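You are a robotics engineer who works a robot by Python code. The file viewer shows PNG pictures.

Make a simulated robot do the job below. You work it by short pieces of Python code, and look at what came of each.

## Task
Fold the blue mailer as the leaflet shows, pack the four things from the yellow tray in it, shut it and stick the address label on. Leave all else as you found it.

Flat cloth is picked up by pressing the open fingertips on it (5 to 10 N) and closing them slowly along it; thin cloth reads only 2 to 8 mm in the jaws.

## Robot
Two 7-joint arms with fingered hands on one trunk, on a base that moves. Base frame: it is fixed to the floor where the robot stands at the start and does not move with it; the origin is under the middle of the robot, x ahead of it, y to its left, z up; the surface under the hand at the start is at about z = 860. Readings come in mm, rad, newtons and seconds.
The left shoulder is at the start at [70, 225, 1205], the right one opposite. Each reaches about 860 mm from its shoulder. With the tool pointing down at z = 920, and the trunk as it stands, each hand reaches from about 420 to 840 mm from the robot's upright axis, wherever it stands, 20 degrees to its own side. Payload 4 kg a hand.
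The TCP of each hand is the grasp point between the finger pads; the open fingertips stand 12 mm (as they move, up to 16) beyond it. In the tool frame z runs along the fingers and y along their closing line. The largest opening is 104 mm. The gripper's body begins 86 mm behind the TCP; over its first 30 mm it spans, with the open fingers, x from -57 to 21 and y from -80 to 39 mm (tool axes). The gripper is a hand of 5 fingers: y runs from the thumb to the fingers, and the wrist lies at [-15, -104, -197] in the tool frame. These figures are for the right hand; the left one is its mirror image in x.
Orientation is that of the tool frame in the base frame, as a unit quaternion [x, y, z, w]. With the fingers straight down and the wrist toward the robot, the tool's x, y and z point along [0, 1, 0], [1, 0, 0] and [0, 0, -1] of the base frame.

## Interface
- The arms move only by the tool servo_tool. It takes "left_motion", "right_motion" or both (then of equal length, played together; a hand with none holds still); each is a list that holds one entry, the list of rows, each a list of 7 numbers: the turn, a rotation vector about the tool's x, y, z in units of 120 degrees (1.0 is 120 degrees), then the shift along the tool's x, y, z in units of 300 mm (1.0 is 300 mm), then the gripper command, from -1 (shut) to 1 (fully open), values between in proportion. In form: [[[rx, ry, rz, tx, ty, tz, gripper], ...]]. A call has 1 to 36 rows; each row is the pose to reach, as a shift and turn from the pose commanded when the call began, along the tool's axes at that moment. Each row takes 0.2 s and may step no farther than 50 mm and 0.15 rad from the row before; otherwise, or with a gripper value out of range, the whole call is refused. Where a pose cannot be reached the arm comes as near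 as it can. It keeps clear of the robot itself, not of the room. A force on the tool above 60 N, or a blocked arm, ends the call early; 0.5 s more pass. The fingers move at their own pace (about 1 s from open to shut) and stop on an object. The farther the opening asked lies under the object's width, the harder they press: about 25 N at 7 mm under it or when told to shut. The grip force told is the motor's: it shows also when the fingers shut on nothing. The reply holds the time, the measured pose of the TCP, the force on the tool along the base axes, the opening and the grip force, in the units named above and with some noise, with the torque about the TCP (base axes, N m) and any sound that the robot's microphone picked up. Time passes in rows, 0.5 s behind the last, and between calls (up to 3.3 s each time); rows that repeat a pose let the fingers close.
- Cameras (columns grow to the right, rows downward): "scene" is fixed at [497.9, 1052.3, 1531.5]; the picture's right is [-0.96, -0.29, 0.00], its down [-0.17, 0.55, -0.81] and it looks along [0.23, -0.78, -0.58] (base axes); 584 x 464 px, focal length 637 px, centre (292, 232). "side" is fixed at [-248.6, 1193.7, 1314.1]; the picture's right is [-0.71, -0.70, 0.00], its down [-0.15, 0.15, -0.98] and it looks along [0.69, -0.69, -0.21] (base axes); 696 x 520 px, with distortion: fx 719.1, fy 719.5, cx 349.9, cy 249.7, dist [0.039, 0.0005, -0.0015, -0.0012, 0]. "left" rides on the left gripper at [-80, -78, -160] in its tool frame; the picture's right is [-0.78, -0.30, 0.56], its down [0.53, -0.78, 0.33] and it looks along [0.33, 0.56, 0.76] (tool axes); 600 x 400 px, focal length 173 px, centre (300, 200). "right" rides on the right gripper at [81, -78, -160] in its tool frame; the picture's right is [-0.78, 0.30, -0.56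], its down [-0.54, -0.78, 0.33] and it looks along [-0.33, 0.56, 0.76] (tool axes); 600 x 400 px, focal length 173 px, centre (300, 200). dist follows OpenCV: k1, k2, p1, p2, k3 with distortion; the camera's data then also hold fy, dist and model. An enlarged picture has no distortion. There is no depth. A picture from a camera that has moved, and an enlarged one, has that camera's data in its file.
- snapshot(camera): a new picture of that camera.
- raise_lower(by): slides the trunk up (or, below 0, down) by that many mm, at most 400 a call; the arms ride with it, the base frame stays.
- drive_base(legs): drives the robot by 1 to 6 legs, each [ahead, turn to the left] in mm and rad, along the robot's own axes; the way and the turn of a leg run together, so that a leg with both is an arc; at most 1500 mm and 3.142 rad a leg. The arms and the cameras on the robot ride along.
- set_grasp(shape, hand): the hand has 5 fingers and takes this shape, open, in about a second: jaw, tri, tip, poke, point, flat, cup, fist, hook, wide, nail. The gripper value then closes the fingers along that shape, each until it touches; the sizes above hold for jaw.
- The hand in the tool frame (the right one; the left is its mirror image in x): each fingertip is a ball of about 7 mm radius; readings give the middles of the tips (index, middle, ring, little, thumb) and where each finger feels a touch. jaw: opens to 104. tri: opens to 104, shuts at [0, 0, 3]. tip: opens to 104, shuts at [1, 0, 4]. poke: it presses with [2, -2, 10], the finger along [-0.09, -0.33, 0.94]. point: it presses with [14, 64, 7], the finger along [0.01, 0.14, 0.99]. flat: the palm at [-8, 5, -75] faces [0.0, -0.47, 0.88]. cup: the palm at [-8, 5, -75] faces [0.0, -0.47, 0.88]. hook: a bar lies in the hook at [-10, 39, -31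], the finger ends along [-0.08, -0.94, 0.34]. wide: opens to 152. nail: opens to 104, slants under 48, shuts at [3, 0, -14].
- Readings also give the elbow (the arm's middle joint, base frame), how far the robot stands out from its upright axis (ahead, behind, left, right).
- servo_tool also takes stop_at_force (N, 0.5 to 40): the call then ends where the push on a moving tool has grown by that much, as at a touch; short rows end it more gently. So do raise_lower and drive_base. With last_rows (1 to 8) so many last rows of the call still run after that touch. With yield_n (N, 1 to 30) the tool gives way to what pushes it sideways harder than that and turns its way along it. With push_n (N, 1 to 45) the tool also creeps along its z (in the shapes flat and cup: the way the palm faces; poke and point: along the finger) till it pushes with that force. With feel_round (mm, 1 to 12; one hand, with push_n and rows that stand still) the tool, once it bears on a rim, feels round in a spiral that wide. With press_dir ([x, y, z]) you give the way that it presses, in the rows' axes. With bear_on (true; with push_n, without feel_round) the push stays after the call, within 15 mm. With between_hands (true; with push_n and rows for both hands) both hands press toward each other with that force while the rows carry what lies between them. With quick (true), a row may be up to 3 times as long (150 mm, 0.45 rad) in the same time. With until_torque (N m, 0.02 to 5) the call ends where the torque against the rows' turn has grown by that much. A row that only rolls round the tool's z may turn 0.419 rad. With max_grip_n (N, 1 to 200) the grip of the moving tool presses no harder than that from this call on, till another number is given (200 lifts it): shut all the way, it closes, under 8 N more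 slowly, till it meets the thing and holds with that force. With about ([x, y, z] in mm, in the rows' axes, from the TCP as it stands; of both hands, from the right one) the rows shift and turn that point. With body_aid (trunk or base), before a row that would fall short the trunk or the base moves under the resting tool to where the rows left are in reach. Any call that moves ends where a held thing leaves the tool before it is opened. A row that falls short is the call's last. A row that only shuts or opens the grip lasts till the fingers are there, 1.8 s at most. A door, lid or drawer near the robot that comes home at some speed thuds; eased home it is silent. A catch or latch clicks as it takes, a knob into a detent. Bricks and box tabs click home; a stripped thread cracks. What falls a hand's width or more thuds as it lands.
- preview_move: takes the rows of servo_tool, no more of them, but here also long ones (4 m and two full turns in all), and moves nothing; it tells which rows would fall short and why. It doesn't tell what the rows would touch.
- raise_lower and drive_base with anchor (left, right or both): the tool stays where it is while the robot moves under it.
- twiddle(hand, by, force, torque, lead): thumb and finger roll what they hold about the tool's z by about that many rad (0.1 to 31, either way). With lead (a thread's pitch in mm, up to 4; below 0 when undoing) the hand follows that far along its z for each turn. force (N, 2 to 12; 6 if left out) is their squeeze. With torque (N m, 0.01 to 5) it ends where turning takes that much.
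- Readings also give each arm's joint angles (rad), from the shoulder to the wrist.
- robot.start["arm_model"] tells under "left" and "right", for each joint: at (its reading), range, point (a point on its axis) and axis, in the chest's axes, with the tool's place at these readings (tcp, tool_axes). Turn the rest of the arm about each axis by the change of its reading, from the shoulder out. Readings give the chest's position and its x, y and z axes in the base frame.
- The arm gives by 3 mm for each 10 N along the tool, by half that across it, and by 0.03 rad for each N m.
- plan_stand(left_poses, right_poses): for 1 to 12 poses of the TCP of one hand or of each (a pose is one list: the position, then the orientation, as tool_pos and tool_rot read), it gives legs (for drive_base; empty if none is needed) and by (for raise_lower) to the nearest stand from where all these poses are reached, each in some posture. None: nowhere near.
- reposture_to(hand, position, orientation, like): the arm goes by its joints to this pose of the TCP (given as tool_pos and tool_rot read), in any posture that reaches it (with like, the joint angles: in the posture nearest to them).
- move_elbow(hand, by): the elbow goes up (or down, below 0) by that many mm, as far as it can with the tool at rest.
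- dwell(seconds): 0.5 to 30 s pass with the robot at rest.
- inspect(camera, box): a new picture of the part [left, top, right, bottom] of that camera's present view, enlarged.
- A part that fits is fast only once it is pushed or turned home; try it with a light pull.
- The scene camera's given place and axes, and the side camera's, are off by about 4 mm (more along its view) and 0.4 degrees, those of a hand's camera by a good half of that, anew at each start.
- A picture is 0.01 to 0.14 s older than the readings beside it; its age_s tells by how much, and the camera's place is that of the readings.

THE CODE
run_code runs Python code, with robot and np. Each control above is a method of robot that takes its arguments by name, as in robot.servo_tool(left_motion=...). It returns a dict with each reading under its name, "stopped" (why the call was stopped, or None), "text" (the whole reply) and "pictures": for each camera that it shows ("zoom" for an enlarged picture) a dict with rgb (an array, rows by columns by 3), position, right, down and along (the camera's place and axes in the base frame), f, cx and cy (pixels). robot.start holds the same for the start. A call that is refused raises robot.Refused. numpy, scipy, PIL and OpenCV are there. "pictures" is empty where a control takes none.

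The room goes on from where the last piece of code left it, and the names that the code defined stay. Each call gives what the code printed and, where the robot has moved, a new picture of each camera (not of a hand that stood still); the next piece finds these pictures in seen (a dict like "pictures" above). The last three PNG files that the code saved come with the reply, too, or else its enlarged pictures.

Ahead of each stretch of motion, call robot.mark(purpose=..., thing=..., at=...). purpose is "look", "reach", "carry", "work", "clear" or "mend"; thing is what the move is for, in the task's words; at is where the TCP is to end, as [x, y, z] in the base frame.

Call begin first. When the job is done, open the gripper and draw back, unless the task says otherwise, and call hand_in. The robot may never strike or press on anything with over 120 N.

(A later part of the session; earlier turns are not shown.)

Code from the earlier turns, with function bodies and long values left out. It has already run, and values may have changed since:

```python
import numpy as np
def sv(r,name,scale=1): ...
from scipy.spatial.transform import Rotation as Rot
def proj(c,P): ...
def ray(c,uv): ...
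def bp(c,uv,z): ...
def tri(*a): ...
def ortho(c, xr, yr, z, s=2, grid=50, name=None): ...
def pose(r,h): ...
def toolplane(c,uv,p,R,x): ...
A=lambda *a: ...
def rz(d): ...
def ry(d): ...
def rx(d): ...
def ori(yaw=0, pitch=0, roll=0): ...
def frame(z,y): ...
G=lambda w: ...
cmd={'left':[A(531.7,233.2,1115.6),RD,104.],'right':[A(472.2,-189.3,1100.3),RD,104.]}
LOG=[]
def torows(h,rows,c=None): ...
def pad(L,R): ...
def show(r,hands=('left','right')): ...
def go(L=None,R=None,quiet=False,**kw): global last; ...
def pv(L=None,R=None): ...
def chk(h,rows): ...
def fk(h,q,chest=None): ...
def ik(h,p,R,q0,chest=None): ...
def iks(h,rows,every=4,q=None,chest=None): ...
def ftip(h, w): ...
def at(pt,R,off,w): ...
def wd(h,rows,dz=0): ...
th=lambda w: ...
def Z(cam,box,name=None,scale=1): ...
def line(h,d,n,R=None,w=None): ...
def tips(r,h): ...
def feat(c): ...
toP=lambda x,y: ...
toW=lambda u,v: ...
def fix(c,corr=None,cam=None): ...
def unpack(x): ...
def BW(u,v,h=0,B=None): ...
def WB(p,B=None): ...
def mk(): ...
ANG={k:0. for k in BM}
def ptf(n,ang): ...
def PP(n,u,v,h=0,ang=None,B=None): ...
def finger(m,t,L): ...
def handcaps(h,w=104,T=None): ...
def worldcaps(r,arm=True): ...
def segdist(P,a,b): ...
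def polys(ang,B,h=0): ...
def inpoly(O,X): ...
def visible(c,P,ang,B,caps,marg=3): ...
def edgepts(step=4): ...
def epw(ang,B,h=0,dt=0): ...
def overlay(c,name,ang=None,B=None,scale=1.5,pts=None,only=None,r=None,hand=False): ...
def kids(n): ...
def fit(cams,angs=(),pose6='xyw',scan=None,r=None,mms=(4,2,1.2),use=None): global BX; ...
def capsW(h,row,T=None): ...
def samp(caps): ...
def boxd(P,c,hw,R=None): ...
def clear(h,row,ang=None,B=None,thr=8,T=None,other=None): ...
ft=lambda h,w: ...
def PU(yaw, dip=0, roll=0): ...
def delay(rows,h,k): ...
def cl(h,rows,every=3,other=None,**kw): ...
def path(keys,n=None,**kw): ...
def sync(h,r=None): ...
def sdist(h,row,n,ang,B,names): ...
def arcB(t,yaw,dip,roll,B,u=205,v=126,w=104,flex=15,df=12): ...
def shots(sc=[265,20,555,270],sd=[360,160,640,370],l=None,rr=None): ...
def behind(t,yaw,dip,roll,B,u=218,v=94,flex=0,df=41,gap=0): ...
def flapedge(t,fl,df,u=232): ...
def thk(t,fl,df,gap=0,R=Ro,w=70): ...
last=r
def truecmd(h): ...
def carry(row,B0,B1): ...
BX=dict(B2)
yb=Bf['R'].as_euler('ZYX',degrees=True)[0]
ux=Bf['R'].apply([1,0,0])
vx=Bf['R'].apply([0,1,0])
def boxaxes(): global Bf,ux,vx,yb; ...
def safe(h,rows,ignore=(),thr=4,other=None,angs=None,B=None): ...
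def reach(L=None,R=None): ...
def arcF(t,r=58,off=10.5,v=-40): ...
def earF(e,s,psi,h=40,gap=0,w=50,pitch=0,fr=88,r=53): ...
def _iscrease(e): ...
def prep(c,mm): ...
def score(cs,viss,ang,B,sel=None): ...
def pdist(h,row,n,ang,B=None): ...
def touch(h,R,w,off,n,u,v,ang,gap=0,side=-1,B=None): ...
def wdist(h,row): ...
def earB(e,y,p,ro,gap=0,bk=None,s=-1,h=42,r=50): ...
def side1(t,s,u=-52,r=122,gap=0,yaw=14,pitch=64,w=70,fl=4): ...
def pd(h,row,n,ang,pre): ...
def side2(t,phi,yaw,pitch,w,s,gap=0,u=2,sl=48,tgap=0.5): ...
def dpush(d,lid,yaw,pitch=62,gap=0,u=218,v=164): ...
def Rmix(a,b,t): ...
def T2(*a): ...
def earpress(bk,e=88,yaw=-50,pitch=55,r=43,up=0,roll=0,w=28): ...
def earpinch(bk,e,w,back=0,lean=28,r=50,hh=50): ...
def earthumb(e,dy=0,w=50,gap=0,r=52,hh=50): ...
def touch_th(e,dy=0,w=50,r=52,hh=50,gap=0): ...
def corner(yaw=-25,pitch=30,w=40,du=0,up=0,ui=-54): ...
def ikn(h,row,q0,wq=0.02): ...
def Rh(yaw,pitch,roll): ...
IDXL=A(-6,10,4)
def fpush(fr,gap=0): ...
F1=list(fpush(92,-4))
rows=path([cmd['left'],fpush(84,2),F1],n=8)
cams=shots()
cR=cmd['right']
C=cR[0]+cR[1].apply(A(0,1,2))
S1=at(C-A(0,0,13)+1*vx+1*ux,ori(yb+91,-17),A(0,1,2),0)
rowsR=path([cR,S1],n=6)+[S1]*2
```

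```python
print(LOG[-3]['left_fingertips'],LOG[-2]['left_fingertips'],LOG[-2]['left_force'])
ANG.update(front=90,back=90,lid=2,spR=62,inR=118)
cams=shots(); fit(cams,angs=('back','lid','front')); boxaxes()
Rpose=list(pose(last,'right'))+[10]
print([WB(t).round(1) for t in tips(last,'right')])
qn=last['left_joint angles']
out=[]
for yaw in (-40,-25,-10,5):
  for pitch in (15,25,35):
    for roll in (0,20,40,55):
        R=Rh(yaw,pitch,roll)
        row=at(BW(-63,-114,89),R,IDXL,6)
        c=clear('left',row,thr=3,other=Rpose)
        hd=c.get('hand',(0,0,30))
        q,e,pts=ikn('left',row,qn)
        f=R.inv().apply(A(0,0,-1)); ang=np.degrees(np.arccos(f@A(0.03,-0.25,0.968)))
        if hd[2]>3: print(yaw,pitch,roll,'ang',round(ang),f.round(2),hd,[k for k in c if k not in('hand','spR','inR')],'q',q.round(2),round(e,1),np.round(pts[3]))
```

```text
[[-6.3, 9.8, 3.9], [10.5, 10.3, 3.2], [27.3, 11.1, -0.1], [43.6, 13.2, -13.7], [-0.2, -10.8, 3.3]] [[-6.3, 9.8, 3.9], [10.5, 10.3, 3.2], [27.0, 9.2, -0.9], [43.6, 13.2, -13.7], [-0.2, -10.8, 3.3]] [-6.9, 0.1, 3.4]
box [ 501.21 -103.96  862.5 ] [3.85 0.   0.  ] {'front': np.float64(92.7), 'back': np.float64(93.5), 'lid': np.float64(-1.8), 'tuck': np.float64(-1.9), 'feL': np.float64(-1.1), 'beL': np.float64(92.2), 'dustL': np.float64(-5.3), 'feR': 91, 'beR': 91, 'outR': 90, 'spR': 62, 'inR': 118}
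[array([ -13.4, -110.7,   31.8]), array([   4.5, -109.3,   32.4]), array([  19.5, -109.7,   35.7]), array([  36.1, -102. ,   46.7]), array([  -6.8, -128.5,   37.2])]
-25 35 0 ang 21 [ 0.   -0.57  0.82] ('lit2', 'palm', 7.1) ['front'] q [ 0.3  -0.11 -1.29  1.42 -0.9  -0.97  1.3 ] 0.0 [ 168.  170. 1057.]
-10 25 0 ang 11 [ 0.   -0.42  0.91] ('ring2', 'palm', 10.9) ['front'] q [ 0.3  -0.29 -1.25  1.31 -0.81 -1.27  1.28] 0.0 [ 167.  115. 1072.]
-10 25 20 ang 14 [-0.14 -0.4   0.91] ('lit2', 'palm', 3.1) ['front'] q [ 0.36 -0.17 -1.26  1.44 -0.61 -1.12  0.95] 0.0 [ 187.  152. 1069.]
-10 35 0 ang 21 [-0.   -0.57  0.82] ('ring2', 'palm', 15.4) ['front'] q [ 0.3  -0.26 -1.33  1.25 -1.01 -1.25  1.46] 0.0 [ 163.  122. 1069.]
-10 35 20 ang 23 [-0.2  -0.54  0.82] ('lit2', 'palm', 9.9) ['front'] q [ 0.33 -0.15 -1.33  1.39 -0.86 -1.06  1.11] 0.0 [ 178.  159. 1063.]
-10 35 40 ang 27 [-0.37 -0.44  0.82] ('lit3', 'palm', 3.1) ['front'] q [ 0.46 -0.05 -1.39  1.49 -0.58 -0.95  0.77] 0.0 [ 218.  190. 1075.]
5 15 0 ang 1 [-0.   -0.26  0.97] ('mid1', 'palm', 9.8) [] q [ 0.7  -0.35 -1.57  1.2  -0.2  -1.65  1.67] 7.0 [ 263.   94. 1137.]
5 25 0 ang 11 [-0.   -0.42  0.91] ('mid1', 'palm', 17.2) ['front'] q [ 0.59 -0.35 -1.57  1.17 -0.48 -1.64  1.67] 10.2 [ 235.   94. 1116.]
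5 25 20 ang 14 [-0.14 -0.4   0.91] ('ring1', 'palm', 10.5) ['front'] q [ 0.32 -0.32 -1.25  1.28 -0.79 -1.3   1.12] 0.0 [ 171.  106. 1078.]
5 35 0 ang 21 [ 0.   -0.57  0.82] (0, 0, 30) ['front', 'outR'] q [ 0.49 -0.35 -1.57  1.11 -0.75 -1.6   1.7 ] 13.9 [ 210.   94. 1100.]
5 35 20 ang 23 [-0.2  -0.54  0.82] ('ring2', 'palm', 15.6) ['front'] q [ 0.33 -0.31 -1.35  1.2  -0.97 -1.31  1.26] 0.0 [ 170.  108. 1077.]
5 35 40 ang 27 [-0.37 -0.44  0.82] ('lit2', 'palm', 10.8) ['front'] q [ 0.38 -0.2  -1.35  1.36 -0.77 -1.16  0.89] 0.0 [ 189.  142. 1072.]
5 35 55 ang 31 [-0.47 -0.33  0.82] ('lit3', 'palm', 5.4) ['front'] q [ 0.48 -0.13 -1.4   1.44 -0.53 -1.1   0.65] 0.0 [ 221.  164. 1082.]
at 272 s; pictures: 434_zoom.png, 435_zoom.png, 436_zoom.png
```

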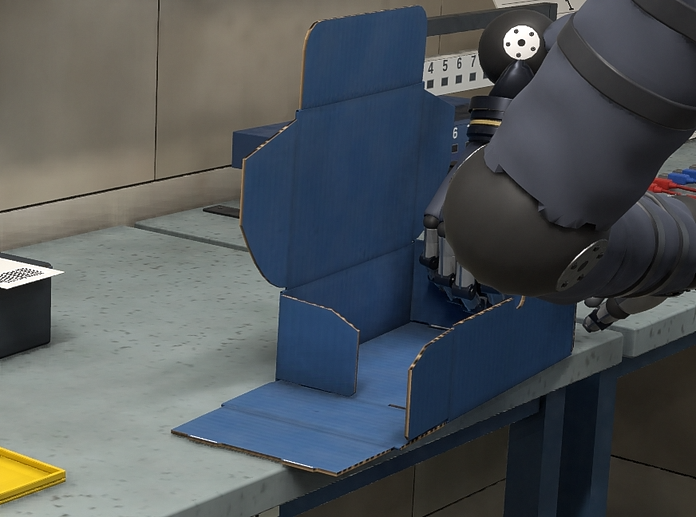

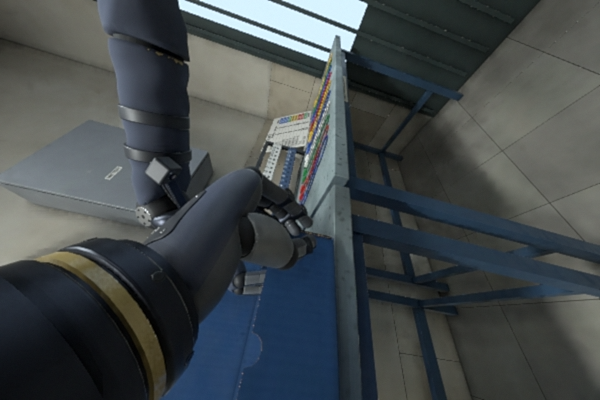

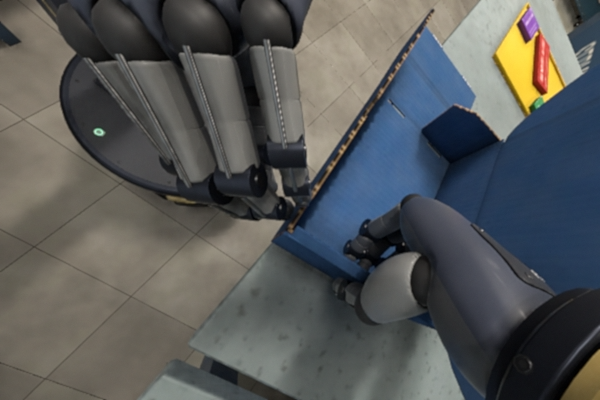

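```python
RS=Rh(-10,28,16)
IDX12=A(-6,13,4)
def spine(up,ui=-66): return list(at(BW(ui,-114.2,89+up),RS,IDX12,12))
S=spine(0); print(clear('left',S,thr=15,other=Rpose),WB(S[0]+RS.apply(th(12))).round(1))
c0=cmd['left']
k1=[c0[0]-14*ux+A(0,0,8),c0[1],8]
k2=[BW(-108,-100,88),Rmix(c0[1],RS,0.6),12]
k3=spine(16,-74)
rows=path([c0,k1,k2,k3,spine(7)],vl=14,va=0.1)
print(len(rows)); cl('left',rows,every=1,other=[Rpose],thr=10)
print(reach(L=rows+[spine(0),spine(-15)]))
```

```text
{'front': ('th3', 1.5), 'feR': ('idx3', 8.9), 'outR': ('idx3', 4.1), 'spR': ('idx3', -3.1), 'inR': ('idx3', -0.5), 'hand': ('lit2', 'palm', 10.5)} [-85.5 -97.3  78.9]
16
  left 0 {'front': ('ring3', 1.4), 'feR': ('ring3', 9.2), 'outR': ('ring2', 5.9), 'spR': ('lit3', 8.4), 'inR': ('ring3', 5.6)}
  left 1 {'front': ('ring3', 8.9)}
  left 11 {'hand': ('palm', 'cam', 20.0)}
  left 12 {'hand': ('palm', 'cam', 13.4)}
  left 13 {'hand': ('palm', 'cam', 11.7)}
  left 14 {'front': ('th3', 7.9), 'spR': ('idx3', 6.0), 'inR': ('idx3', 8.6), 'hand': ('ring2', 'palm', 12.2)}
  left 15 {'front': ('th3', 5.2), 'spR': ('idx3', 3.8), 'inR': ('idx3', 6.5), 'hand': ('ring2', 'palm', 10.9)}
True
at 272 s; pictures: scene, side
```

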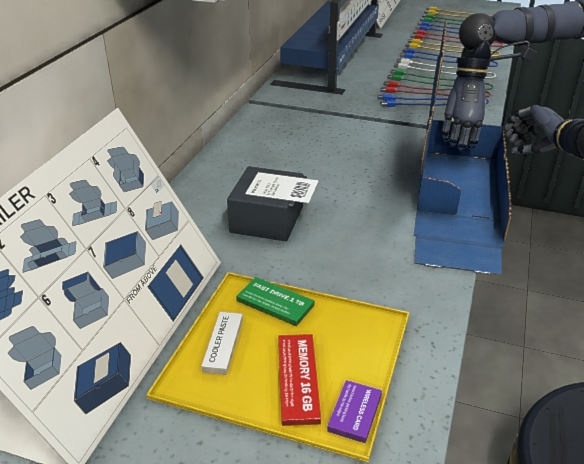

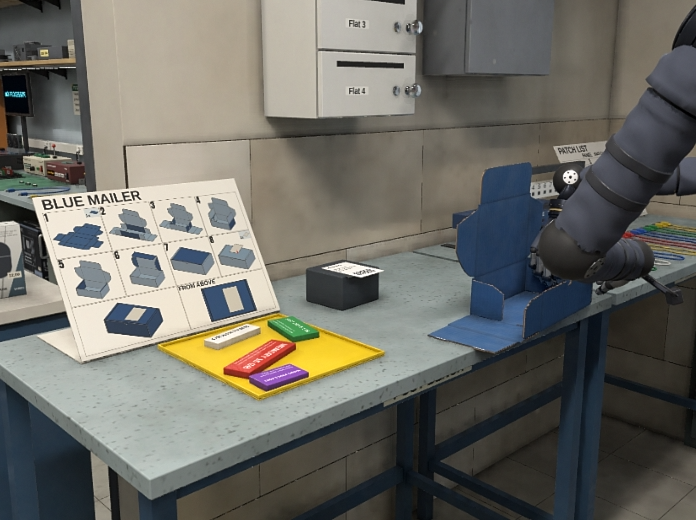

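```python
IDX12=A(-6,17,4)
def spine(up,ui=-65): return list(at(BW(ui,-114.2,89+up),RS,IDX12,20))
k2=[BW(-110,-100,86),Rmix(c0[1],RS,0.6),16]
rows=path([c0,k1,k2,spine(17,-74),spine(7)],vl=14,va=0.11)
if safe('left',rows[2:],thr=3,other=[Rpose]) and reach(L=rows):
    robot.mark(purpose='reach',thing='right spine of the blue mailer',at=[float(x) for x in rows[-1][0]])
    r=go(L=rows)
    print([WB(t).round(1) for t in tips(last,'left')])
    ca=Z('scene',[465,100,535,160],'s1.png',1.5)
    cc=Z('right',[220,150,320,225],'s2.png',1.5)
    cb=Z('left',[260,170,360,270],'s3.png',1.5)
```

```text
! left 11 {'hand': ('ring2', 'palm', 11.5)}
  ! left 12 {'hand': ('ring2', 'palm', 10.0)}
at 272 s; pictures: none, as the robot has not moved
```

```python
if safe('left',rows[2:],thr=3) and reach(L=rows):
    robot.mark(purpose='reach',thing='right spine of the blue mailer',at=[float(x) for x in rows[-1][0]])
    r=go(L=rows)
    print([WB(t).round(1) for t in tips(last,'left')])
    ca=Z('scene',[465,100,535,160],'s1.png',1.5)
    cc=Z('right',[220,150,320,225],'s2.png',1.5)
    cb=Z('left',[260,170,360,270],'s3.png',1.5)
```

```text
t 276.3 stopped: None
  left p [ 432.7 -211.5  955.5] dp [ 2.32 -1.22  0.36] dR [0.1 0.1 0.3] F [-0.3, -0.5, -0.6] T [-0.02, -0.01, 0.03] w 19.6 gf 0.0 q [ 0.56 -0.14 -1.53  1.44 -0.54 -1.3   1.25]
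  right p [ 502.2 -220.6  898.2] dp [ 2.02  1.87 14.14] dR [ 0.3 -0.6  0.2] F [0.9, 0.3, 26.0] T [0.12, -0.02, 0.07] w 10.8 gf 24.8 q [ 0.62  0.6  -0.81  1.39  1.16 -1.37 -1.2 ]
   | right_touch: [[6.7, 3.1, 3.0], [-13.7, 3.7, 6.3], [-26.1, 2.1, 0.6], -, [0.9, -6.8, 0.1]]
   | left joints allow a turn about the tool's z of: [1.745, 0.0]
[array([ -63.2, -115.8,   95.5]), array([-55.1, -99.6,  99.2]), array([-50.8, -86.2, 104.6]), array([-48.5, -70.4, 117.3]), array([-88.4, -95.5,  81.9])]
at 276 s; pictures: scene, left, side, s1.png, s2.png, s3.png
```

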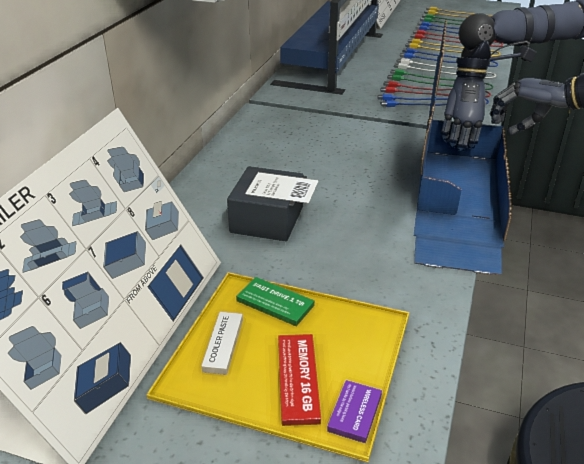

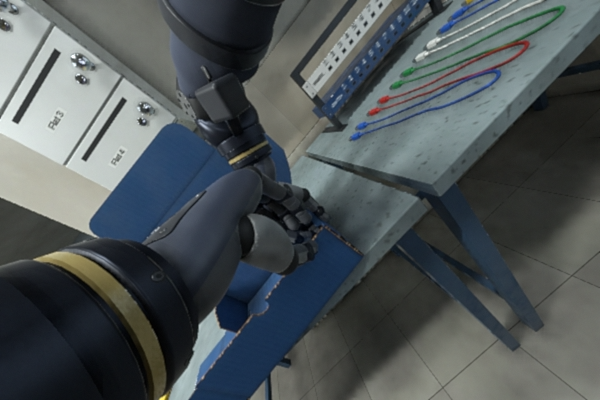

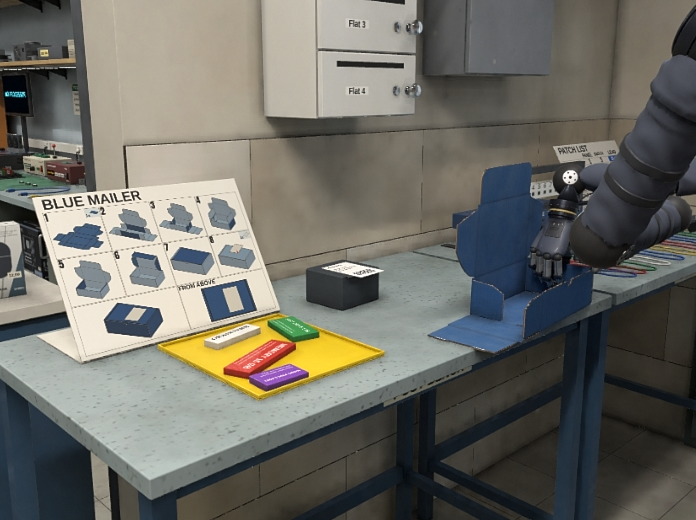

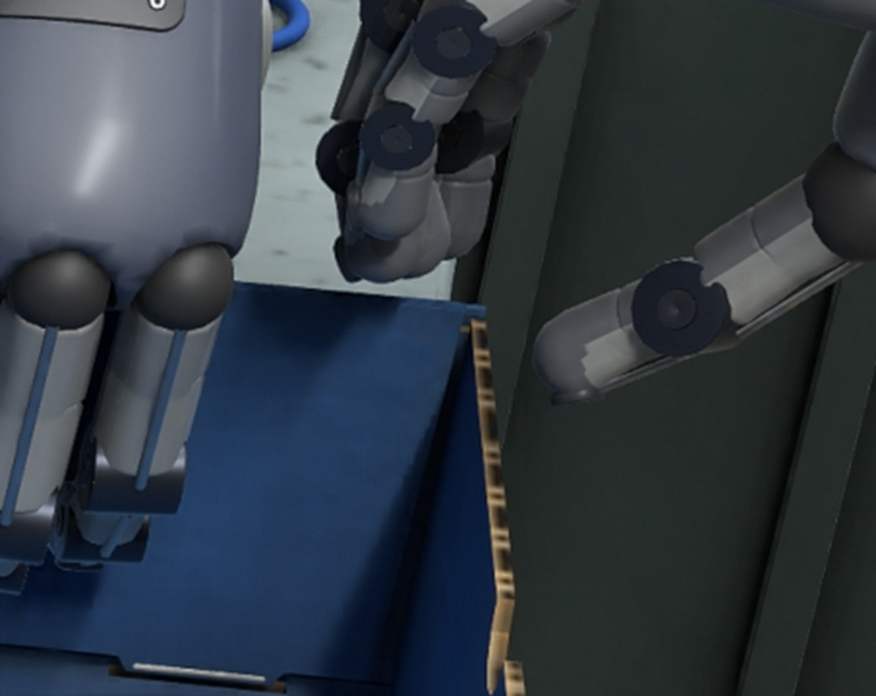

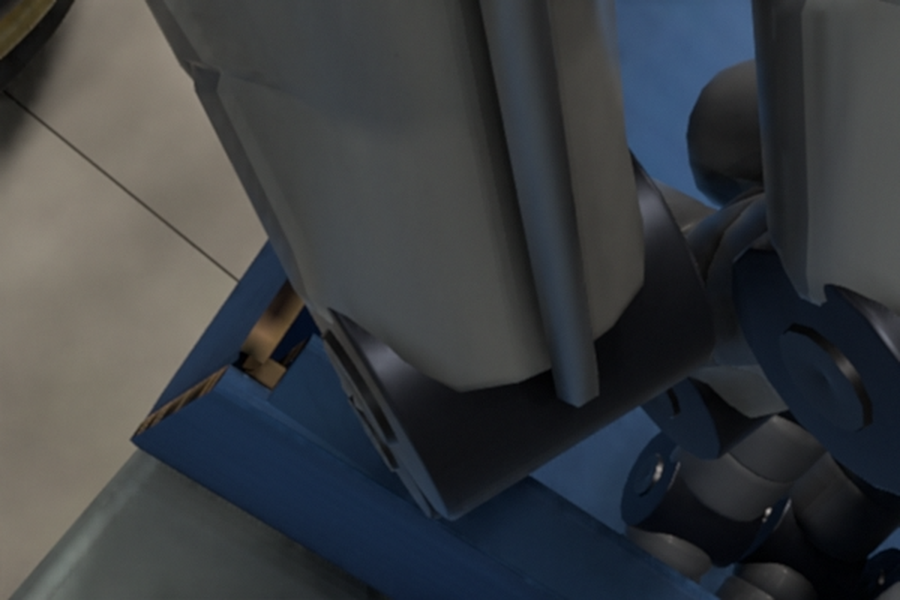

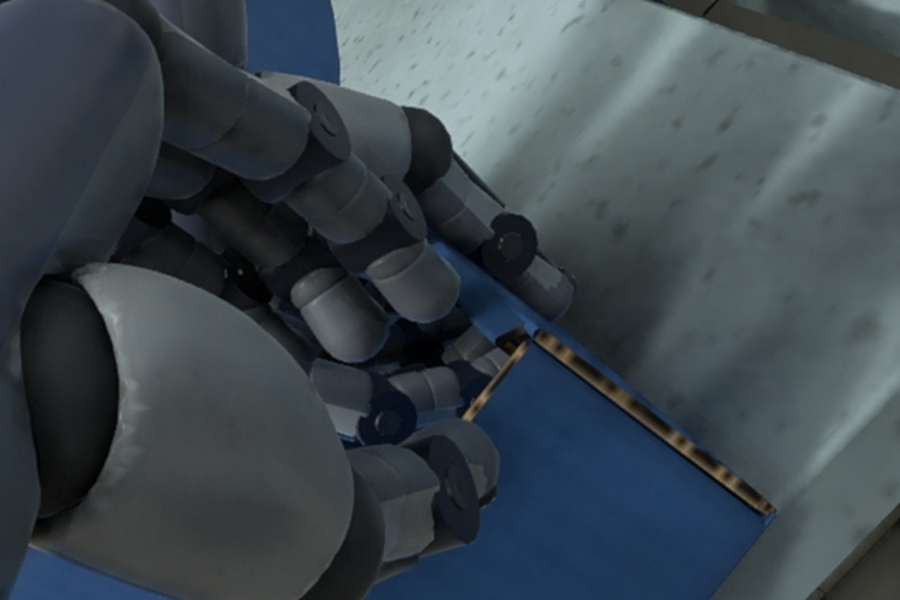

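```python
c0=cmd['left']
T1=[c0[0]-A(0,0,21)+2*ux+0.7*vx,c0[1],20]
rows=path([c0,T1],n=7)+[T1]*2
robot.mark(purpose='work',thing='right spine of the blue mailer',at=[float(x) for x in T1[0]])
r=go(L=rows)
print(last['left_fingertips'],[WB(t).round(1) for t in tips(last,'left')][0])
print([l for l in last['text'].split('\n') if not l.startswith(('left','right'))][:3])
cb=Z('scene',[440,143,500,172],'s2.png',2)
ca=Z('scene',[475,105,525,145],'s1.png',1.5)
cb=Z('left',[280,190,360,250],'s3.png',1.5)
```

```text
t 278.4 stopped: None
  left p [ 430.9 -212.6  943.2] dp [-1.43 -3.16  9.06] dR [-0.7 -1.3  0.2] F [-3.2, 1.3, 15.1] T [-0.17, -0.26, 0.0] w 20.4 gf 0.1 q [ 0.54 -0.14 -1.54  1.39 -0.59 -1.26  1.3 ]
  right p [ 501.7 -219.6  896.7] dp [ 1.52  2.87 12.64] dR [ 0.1 -0.8  0.2] F [2.5, 0.2, 22.1] T [0.11, 0.01, 0.03] w 10.5 gf 25.3 q [ 0.62  0.6  -0.81  1.38  1.16 -1.36 -1.2 ]
   | left_mean force: [-3.33, 2.33, 15.58]
   | left_touch: [[-3.2, 20.2, 11.8], -, -, -, -]
   | right_mean force: [3.0, -1.17, 22.25]
   | right_touch: [[7.2, 2.4, 3.1], [-12.5, 4.0, 5.5], [-26.9, 1.4, 1.3], -, [1.0, -6.8, 0.3]]
   | left joints allow a turn about the tool's z of: [1.571, 0.0]
[[-6.0, 19.1, 3.5], [11.8, 17.7, 3.7], [26.4, 18.0, -0.1], [43.3, 18.9, -11.5], [-0.1, -18.1, 3.3]] [ -63.3 -117.3   85.9]
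['time_s: 278.4', 'trunk travel left (down, up): [-862.0, 78.0]', 'robot x, y, heading: [4.0, 2.1, -0.001]']
at 279 s; pictures: scene, left, side, s2.png, s1.png, s3.png
```

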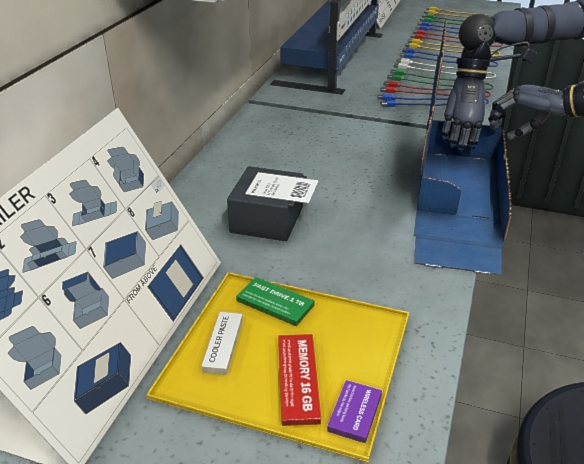

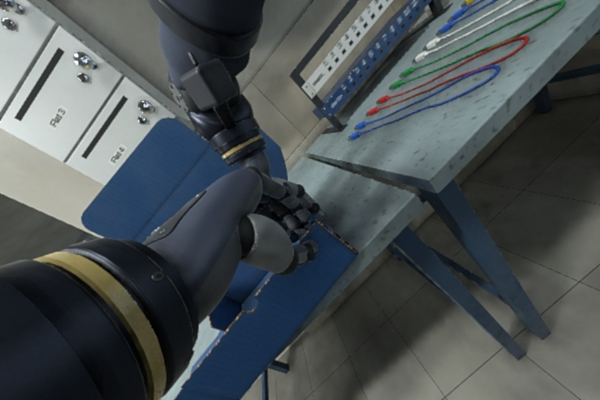

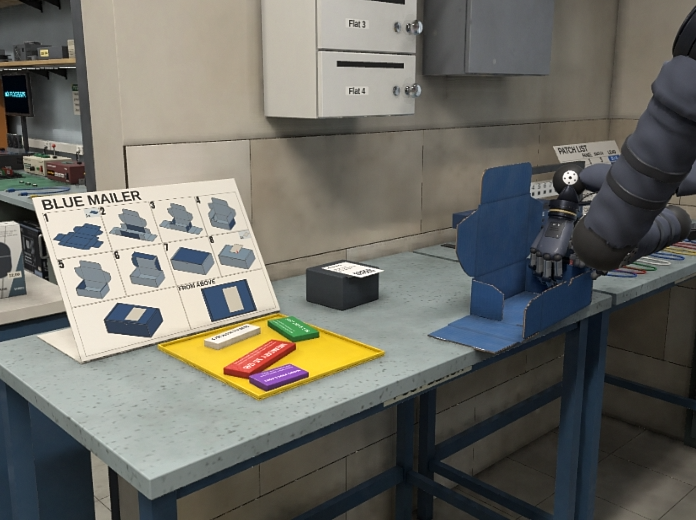

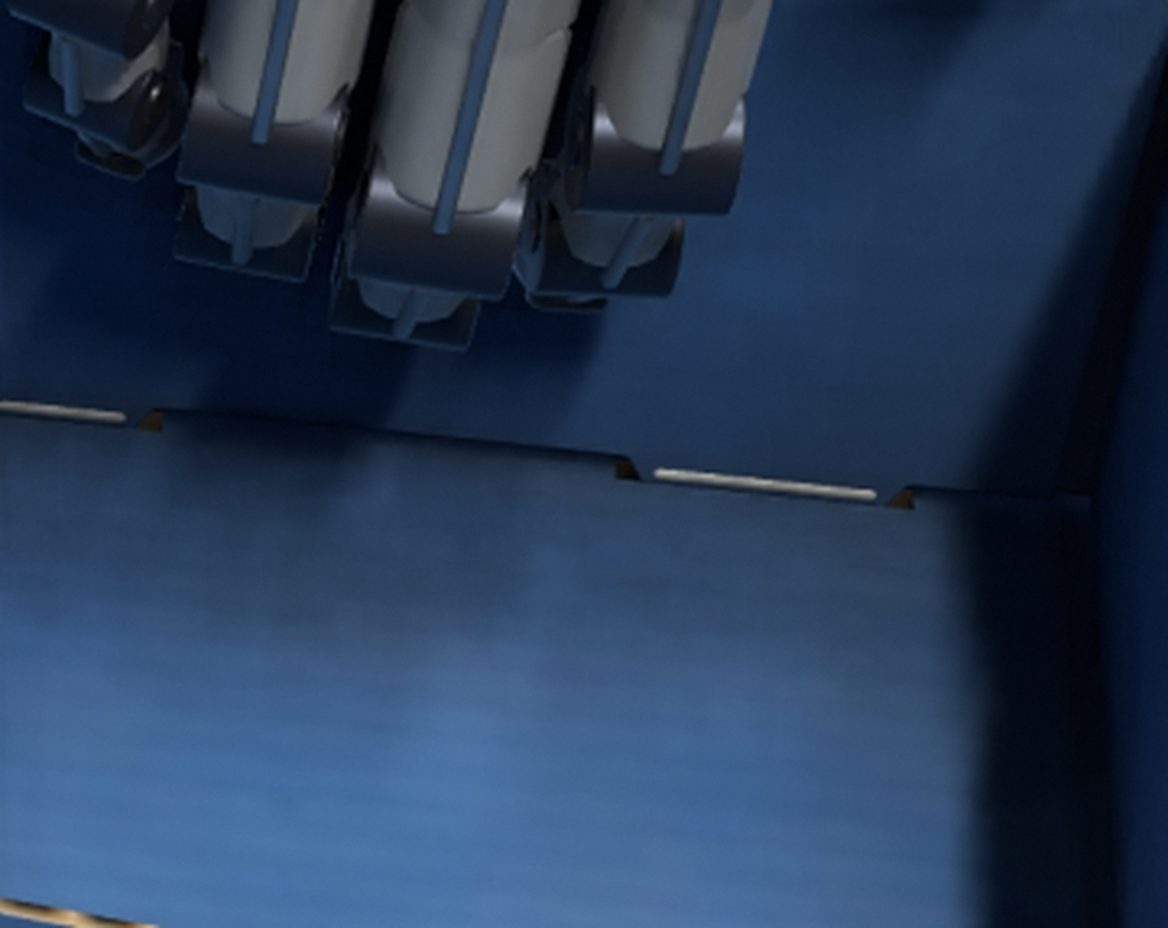

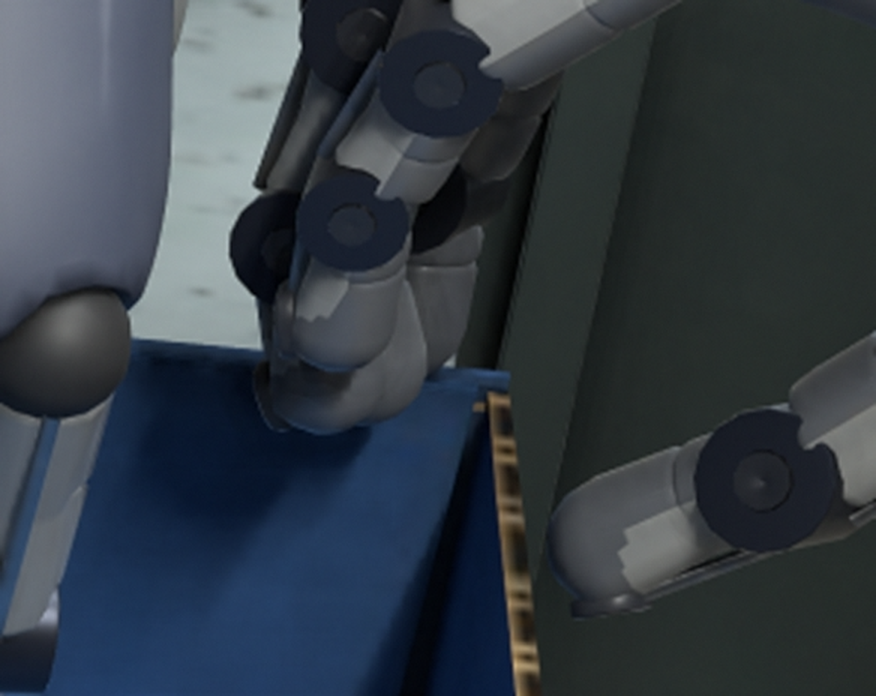

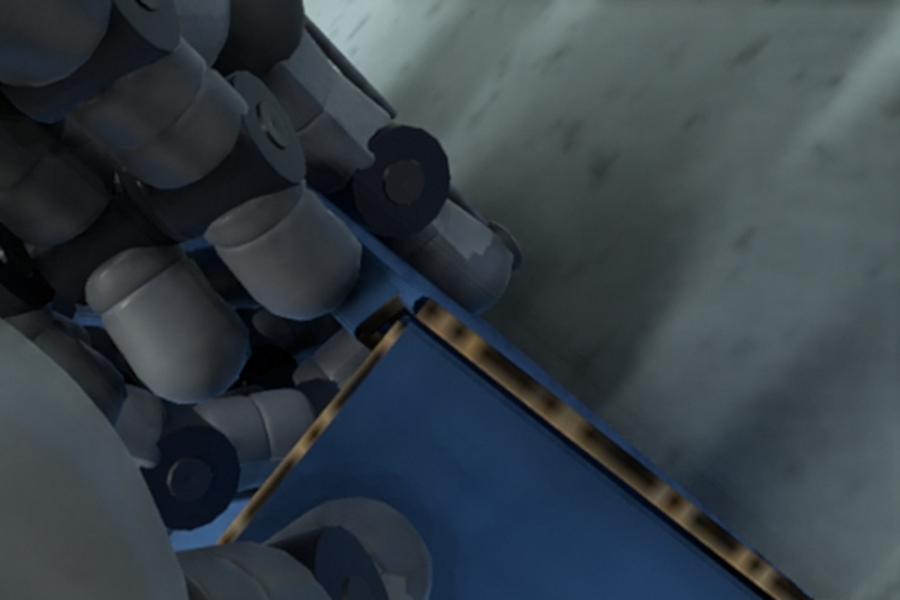

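```python
c0=cmd['left']
T1=[c0[0]-A(0,0,15)+3*ux+4*vx,c0[1],20]
rows=path([c0,T1],n=6)+[T1]*2
r=go(L=rows)
print(last['left_fingertips'],[WB(t).round(1) for t in tips(last,'left')][0])
print([l for l in last['text'].split('\n') if not l.startswith(('left','right'))][:3])
cb=Z('scene',[440,143,500,172],'s2.png',2)
cb=Z('left',[280,190,360,250],'s3.png',1.5)
```

```text
t 280.5 stopped: None
  left p [ 431.7 -211.6  942.1] dp [-3.36 -6.35 22.96] dR [-2.  -2.4 -0.2] F [-6.5, 2.7, 35.9] T [-0.54, -0.68, -0.1] w 19.8 gf 0.0 q [ 0.53 -0.13 -1.54  1.39 -0.63 -1.23  1.33]
  right p [ 501.3 -219.6  896.4] dp [ 1.12  2.87 12.34] dR [ 0.1 -0.9  0.1] F [5.7, -3.2, 18.7] T [0.13, 0.03, 0.03] w 10.4 gf 24.8 q [ 0.62  0.6  -0.81  1.38  1.15 -1.36 -1.2 ]
   | left_mean force: [-7.16, 2.37, 34.9]
   | left_touch: [[-7.6, 19.2, 12.7], -, -, -, -]
   | right_mean force: [6.6, -2.65, 17.87]
   | right_touch: [[6.5, 3.8, 2.4], [-11.9, 3.6, 5.3], [-26.7, 2.9, 1.7], -, [-0.3, -7.7, -0.3]]
   | left joints allow a turn about the tool's z of: [1.571, 0.0]
   | heard: click, click, click, click
[[-6.1, 18.5, 3.9], [11.8, 17.7, 3.7], [26.4, 18.0, -0.1], [43.3, 18.9, -11.5], [-0.1, -18.1, 3.3]] [ -62.9 -116.2   84.8]
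['time_s: 280.5', 'trunk travel left (down, up): [-862.0, 78.0]', 'robot x, y, heading: [4.0, 2.1, -0.001]']
at 281 s; pictures: scene, side, s2.png, s3.png
```

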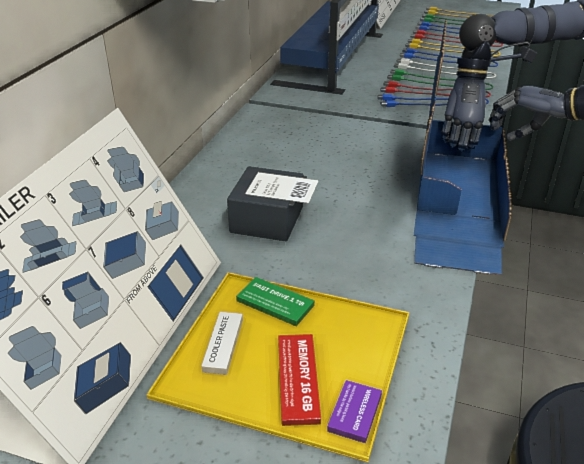

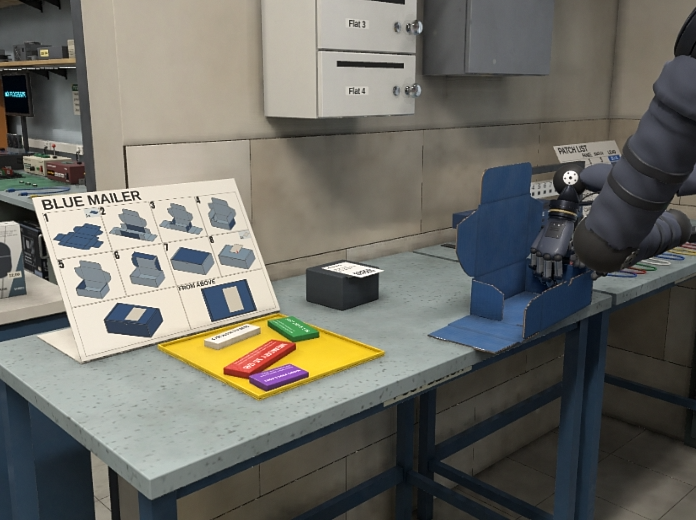

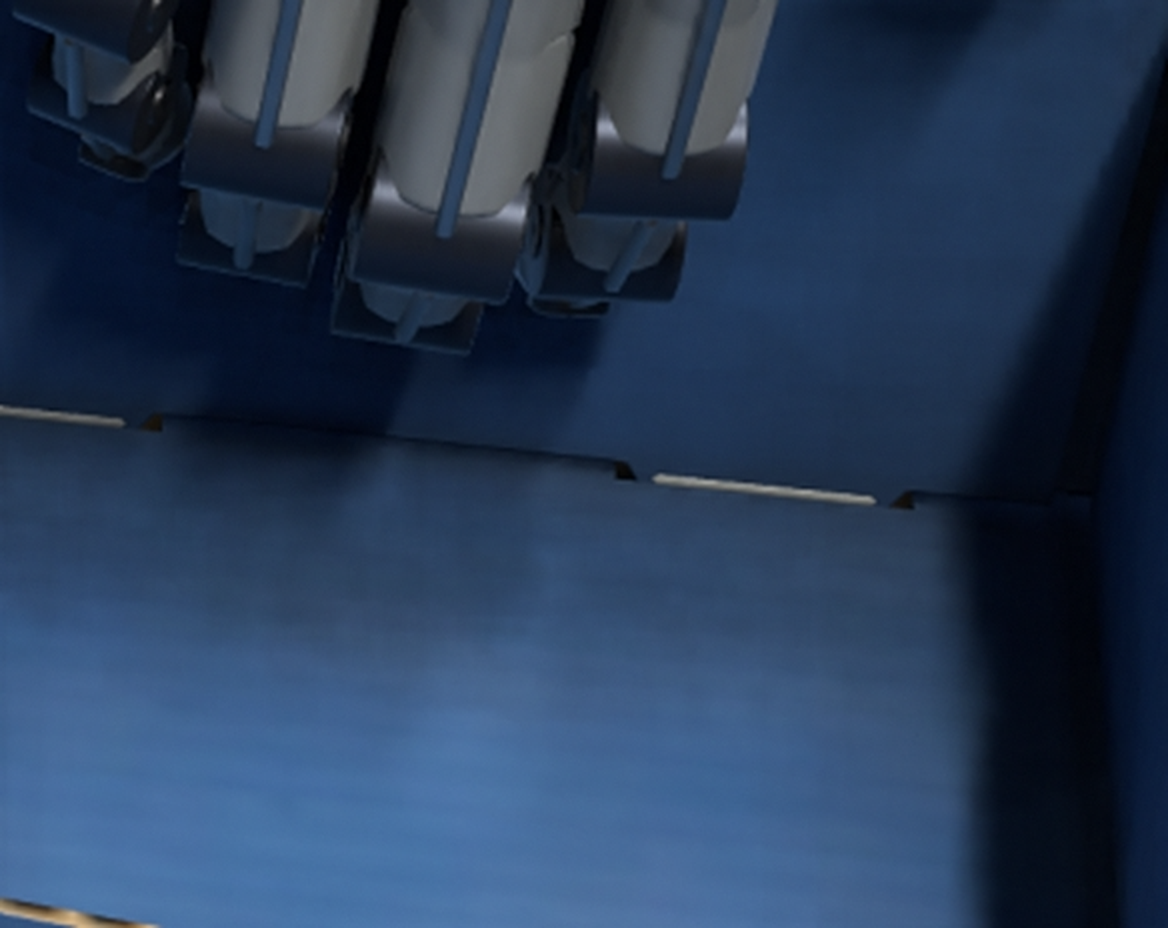

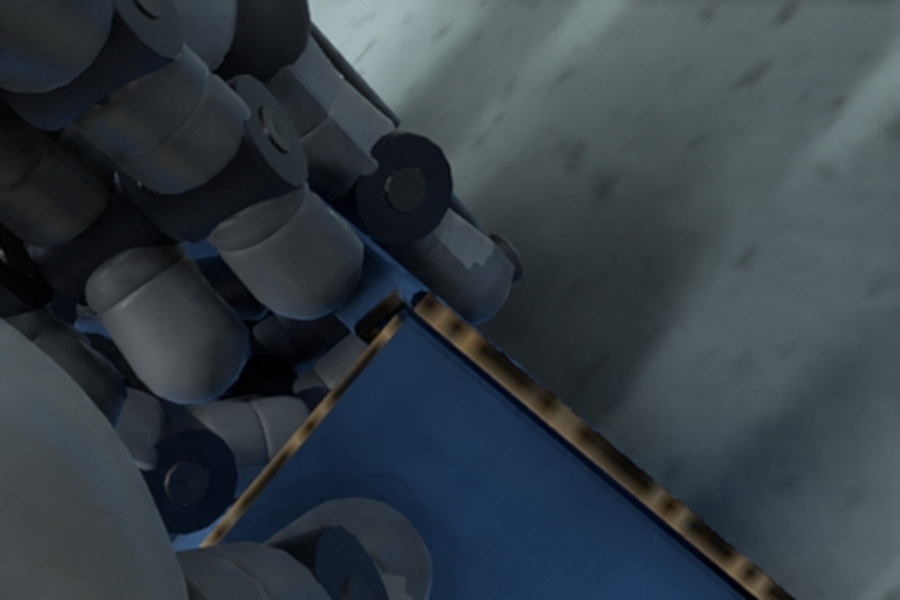

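```python
c0=cmd['left']; cR=cmd['right']
pR=pose(last,'right')[0]
Ro=[pR+A(0,0,2)+1*ux,cR[1],26]
rowsR=[[cR[0]+(Ro[0]-cR[0])*0.6,cR[1],0],[Ro[0],cR[1],14]]+[Ro]*4
T1=[c0[0]-A(0,0,4)+0*ux+1*vx,c0[1],20]
rowsL=path([c0,T1],n=4)+[T1]*2
r=go(L=rowsL,R=rowsR)
cb=Z('scene',[440,143,500,172],'s1.png',1.5)
pL=pose(last,'left')[0]
Lu=[pL+A(0,0,12)-3*ux,c0[1],20]
robot.mark(purpose='clear',thing='right spine of the blue mailer',at=[float(x) for x in Lu[0]])
r=go(L=path([cmd['left'],[pL,c0[1],20],Lu],n=5))
cb=Z('scene',[440,143,500,172],'s2.png',1.5)
cams=shots(); fit(cams,angs=('back','lid','front')); overlay(cams[0],'o1.png')
```

```text
t 283.1 stopped: None
  left p [ 432.3 -214.1  941.4] dp [-2.69 -9.85 26.26] dR [-2.5 -2.9 -0.6] F [-5.9, -0.6, 42.0] T [-0.62, -0.79, -0.1] w 19.7 gf 0.1 q [ 0.53 -0.13 -1.55  1.38 -0.64 -1.22  1.35]
  right p [ 501.9 -219.9  898.9] dp [-0.4  -0.37  0.5 ] dR [-0.4  0.1  0. ] F [-0.3, 0.0, -0.3] T [0.03, -0.02, 0.0] w 25.6 gf 0.1 q [ 0.63  0.59 -0.82  1.37  1.16 -1.38 -1.19]
   | left_mean force: [-6.73, 0.03, 41.25]
   | left_touch: [[-8.2, 20.2, 11.5], -, -, -, -]
   | right_mean force: [0.06, 0.09, 0.05]
   | left joints allow a turn about the tool's z of: [1.571, 0.0]
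   | right joints allow a turn about the tool's z of: [1.745, -2.094]
   | heard: click, click
t 285.2 stopped: None
  left p [ 429.9 -214.4  953.3] dp [ 0.59 -0.1  -0.1 ] dR [0.  0.1 0.1] F [-0.2, 0.5, -0.2] T [-0.02, -0.02, -0.01] w 20.0 gf 0.1 q [ 0.55 -0.15 -1.53  1.43 -0.56 -1.3   1.26]
  right p [ 505.8 -221.7  897. ] dp [ 3.5  -2.17 -1.4 ] dR [-0.3  0.5  0.1] F [0.2, -0.4, 1.3] T [0.0, -0.02, 0.0] w 25.6 gf 0.2 q [ 0.63  0.59 -0.82  1.37  1.16 -1.38 -1.19]
   | left joints allow a turn about the tool's z of: [1.745, 0.0]
box [ 501.71 -104.5   862.5 ] [3.96 0.   0.  ] {'front': np.float64(92.2), 'back': np.float64(92.8), 'lid': np.float64(-1.5), 'tuck': np.float64(-1.9), 'feL': np.float64(-1.1), 'beL': np.float64(92.2), 'dustL': np.float64(-5.3), 'feR': 91, 'beR': 91, 'outR': 90, 'spR': 62, 'inR': 118}
at 285 s; pictures: scene, right, left, side, s1.png, s2.png, o1.png
```

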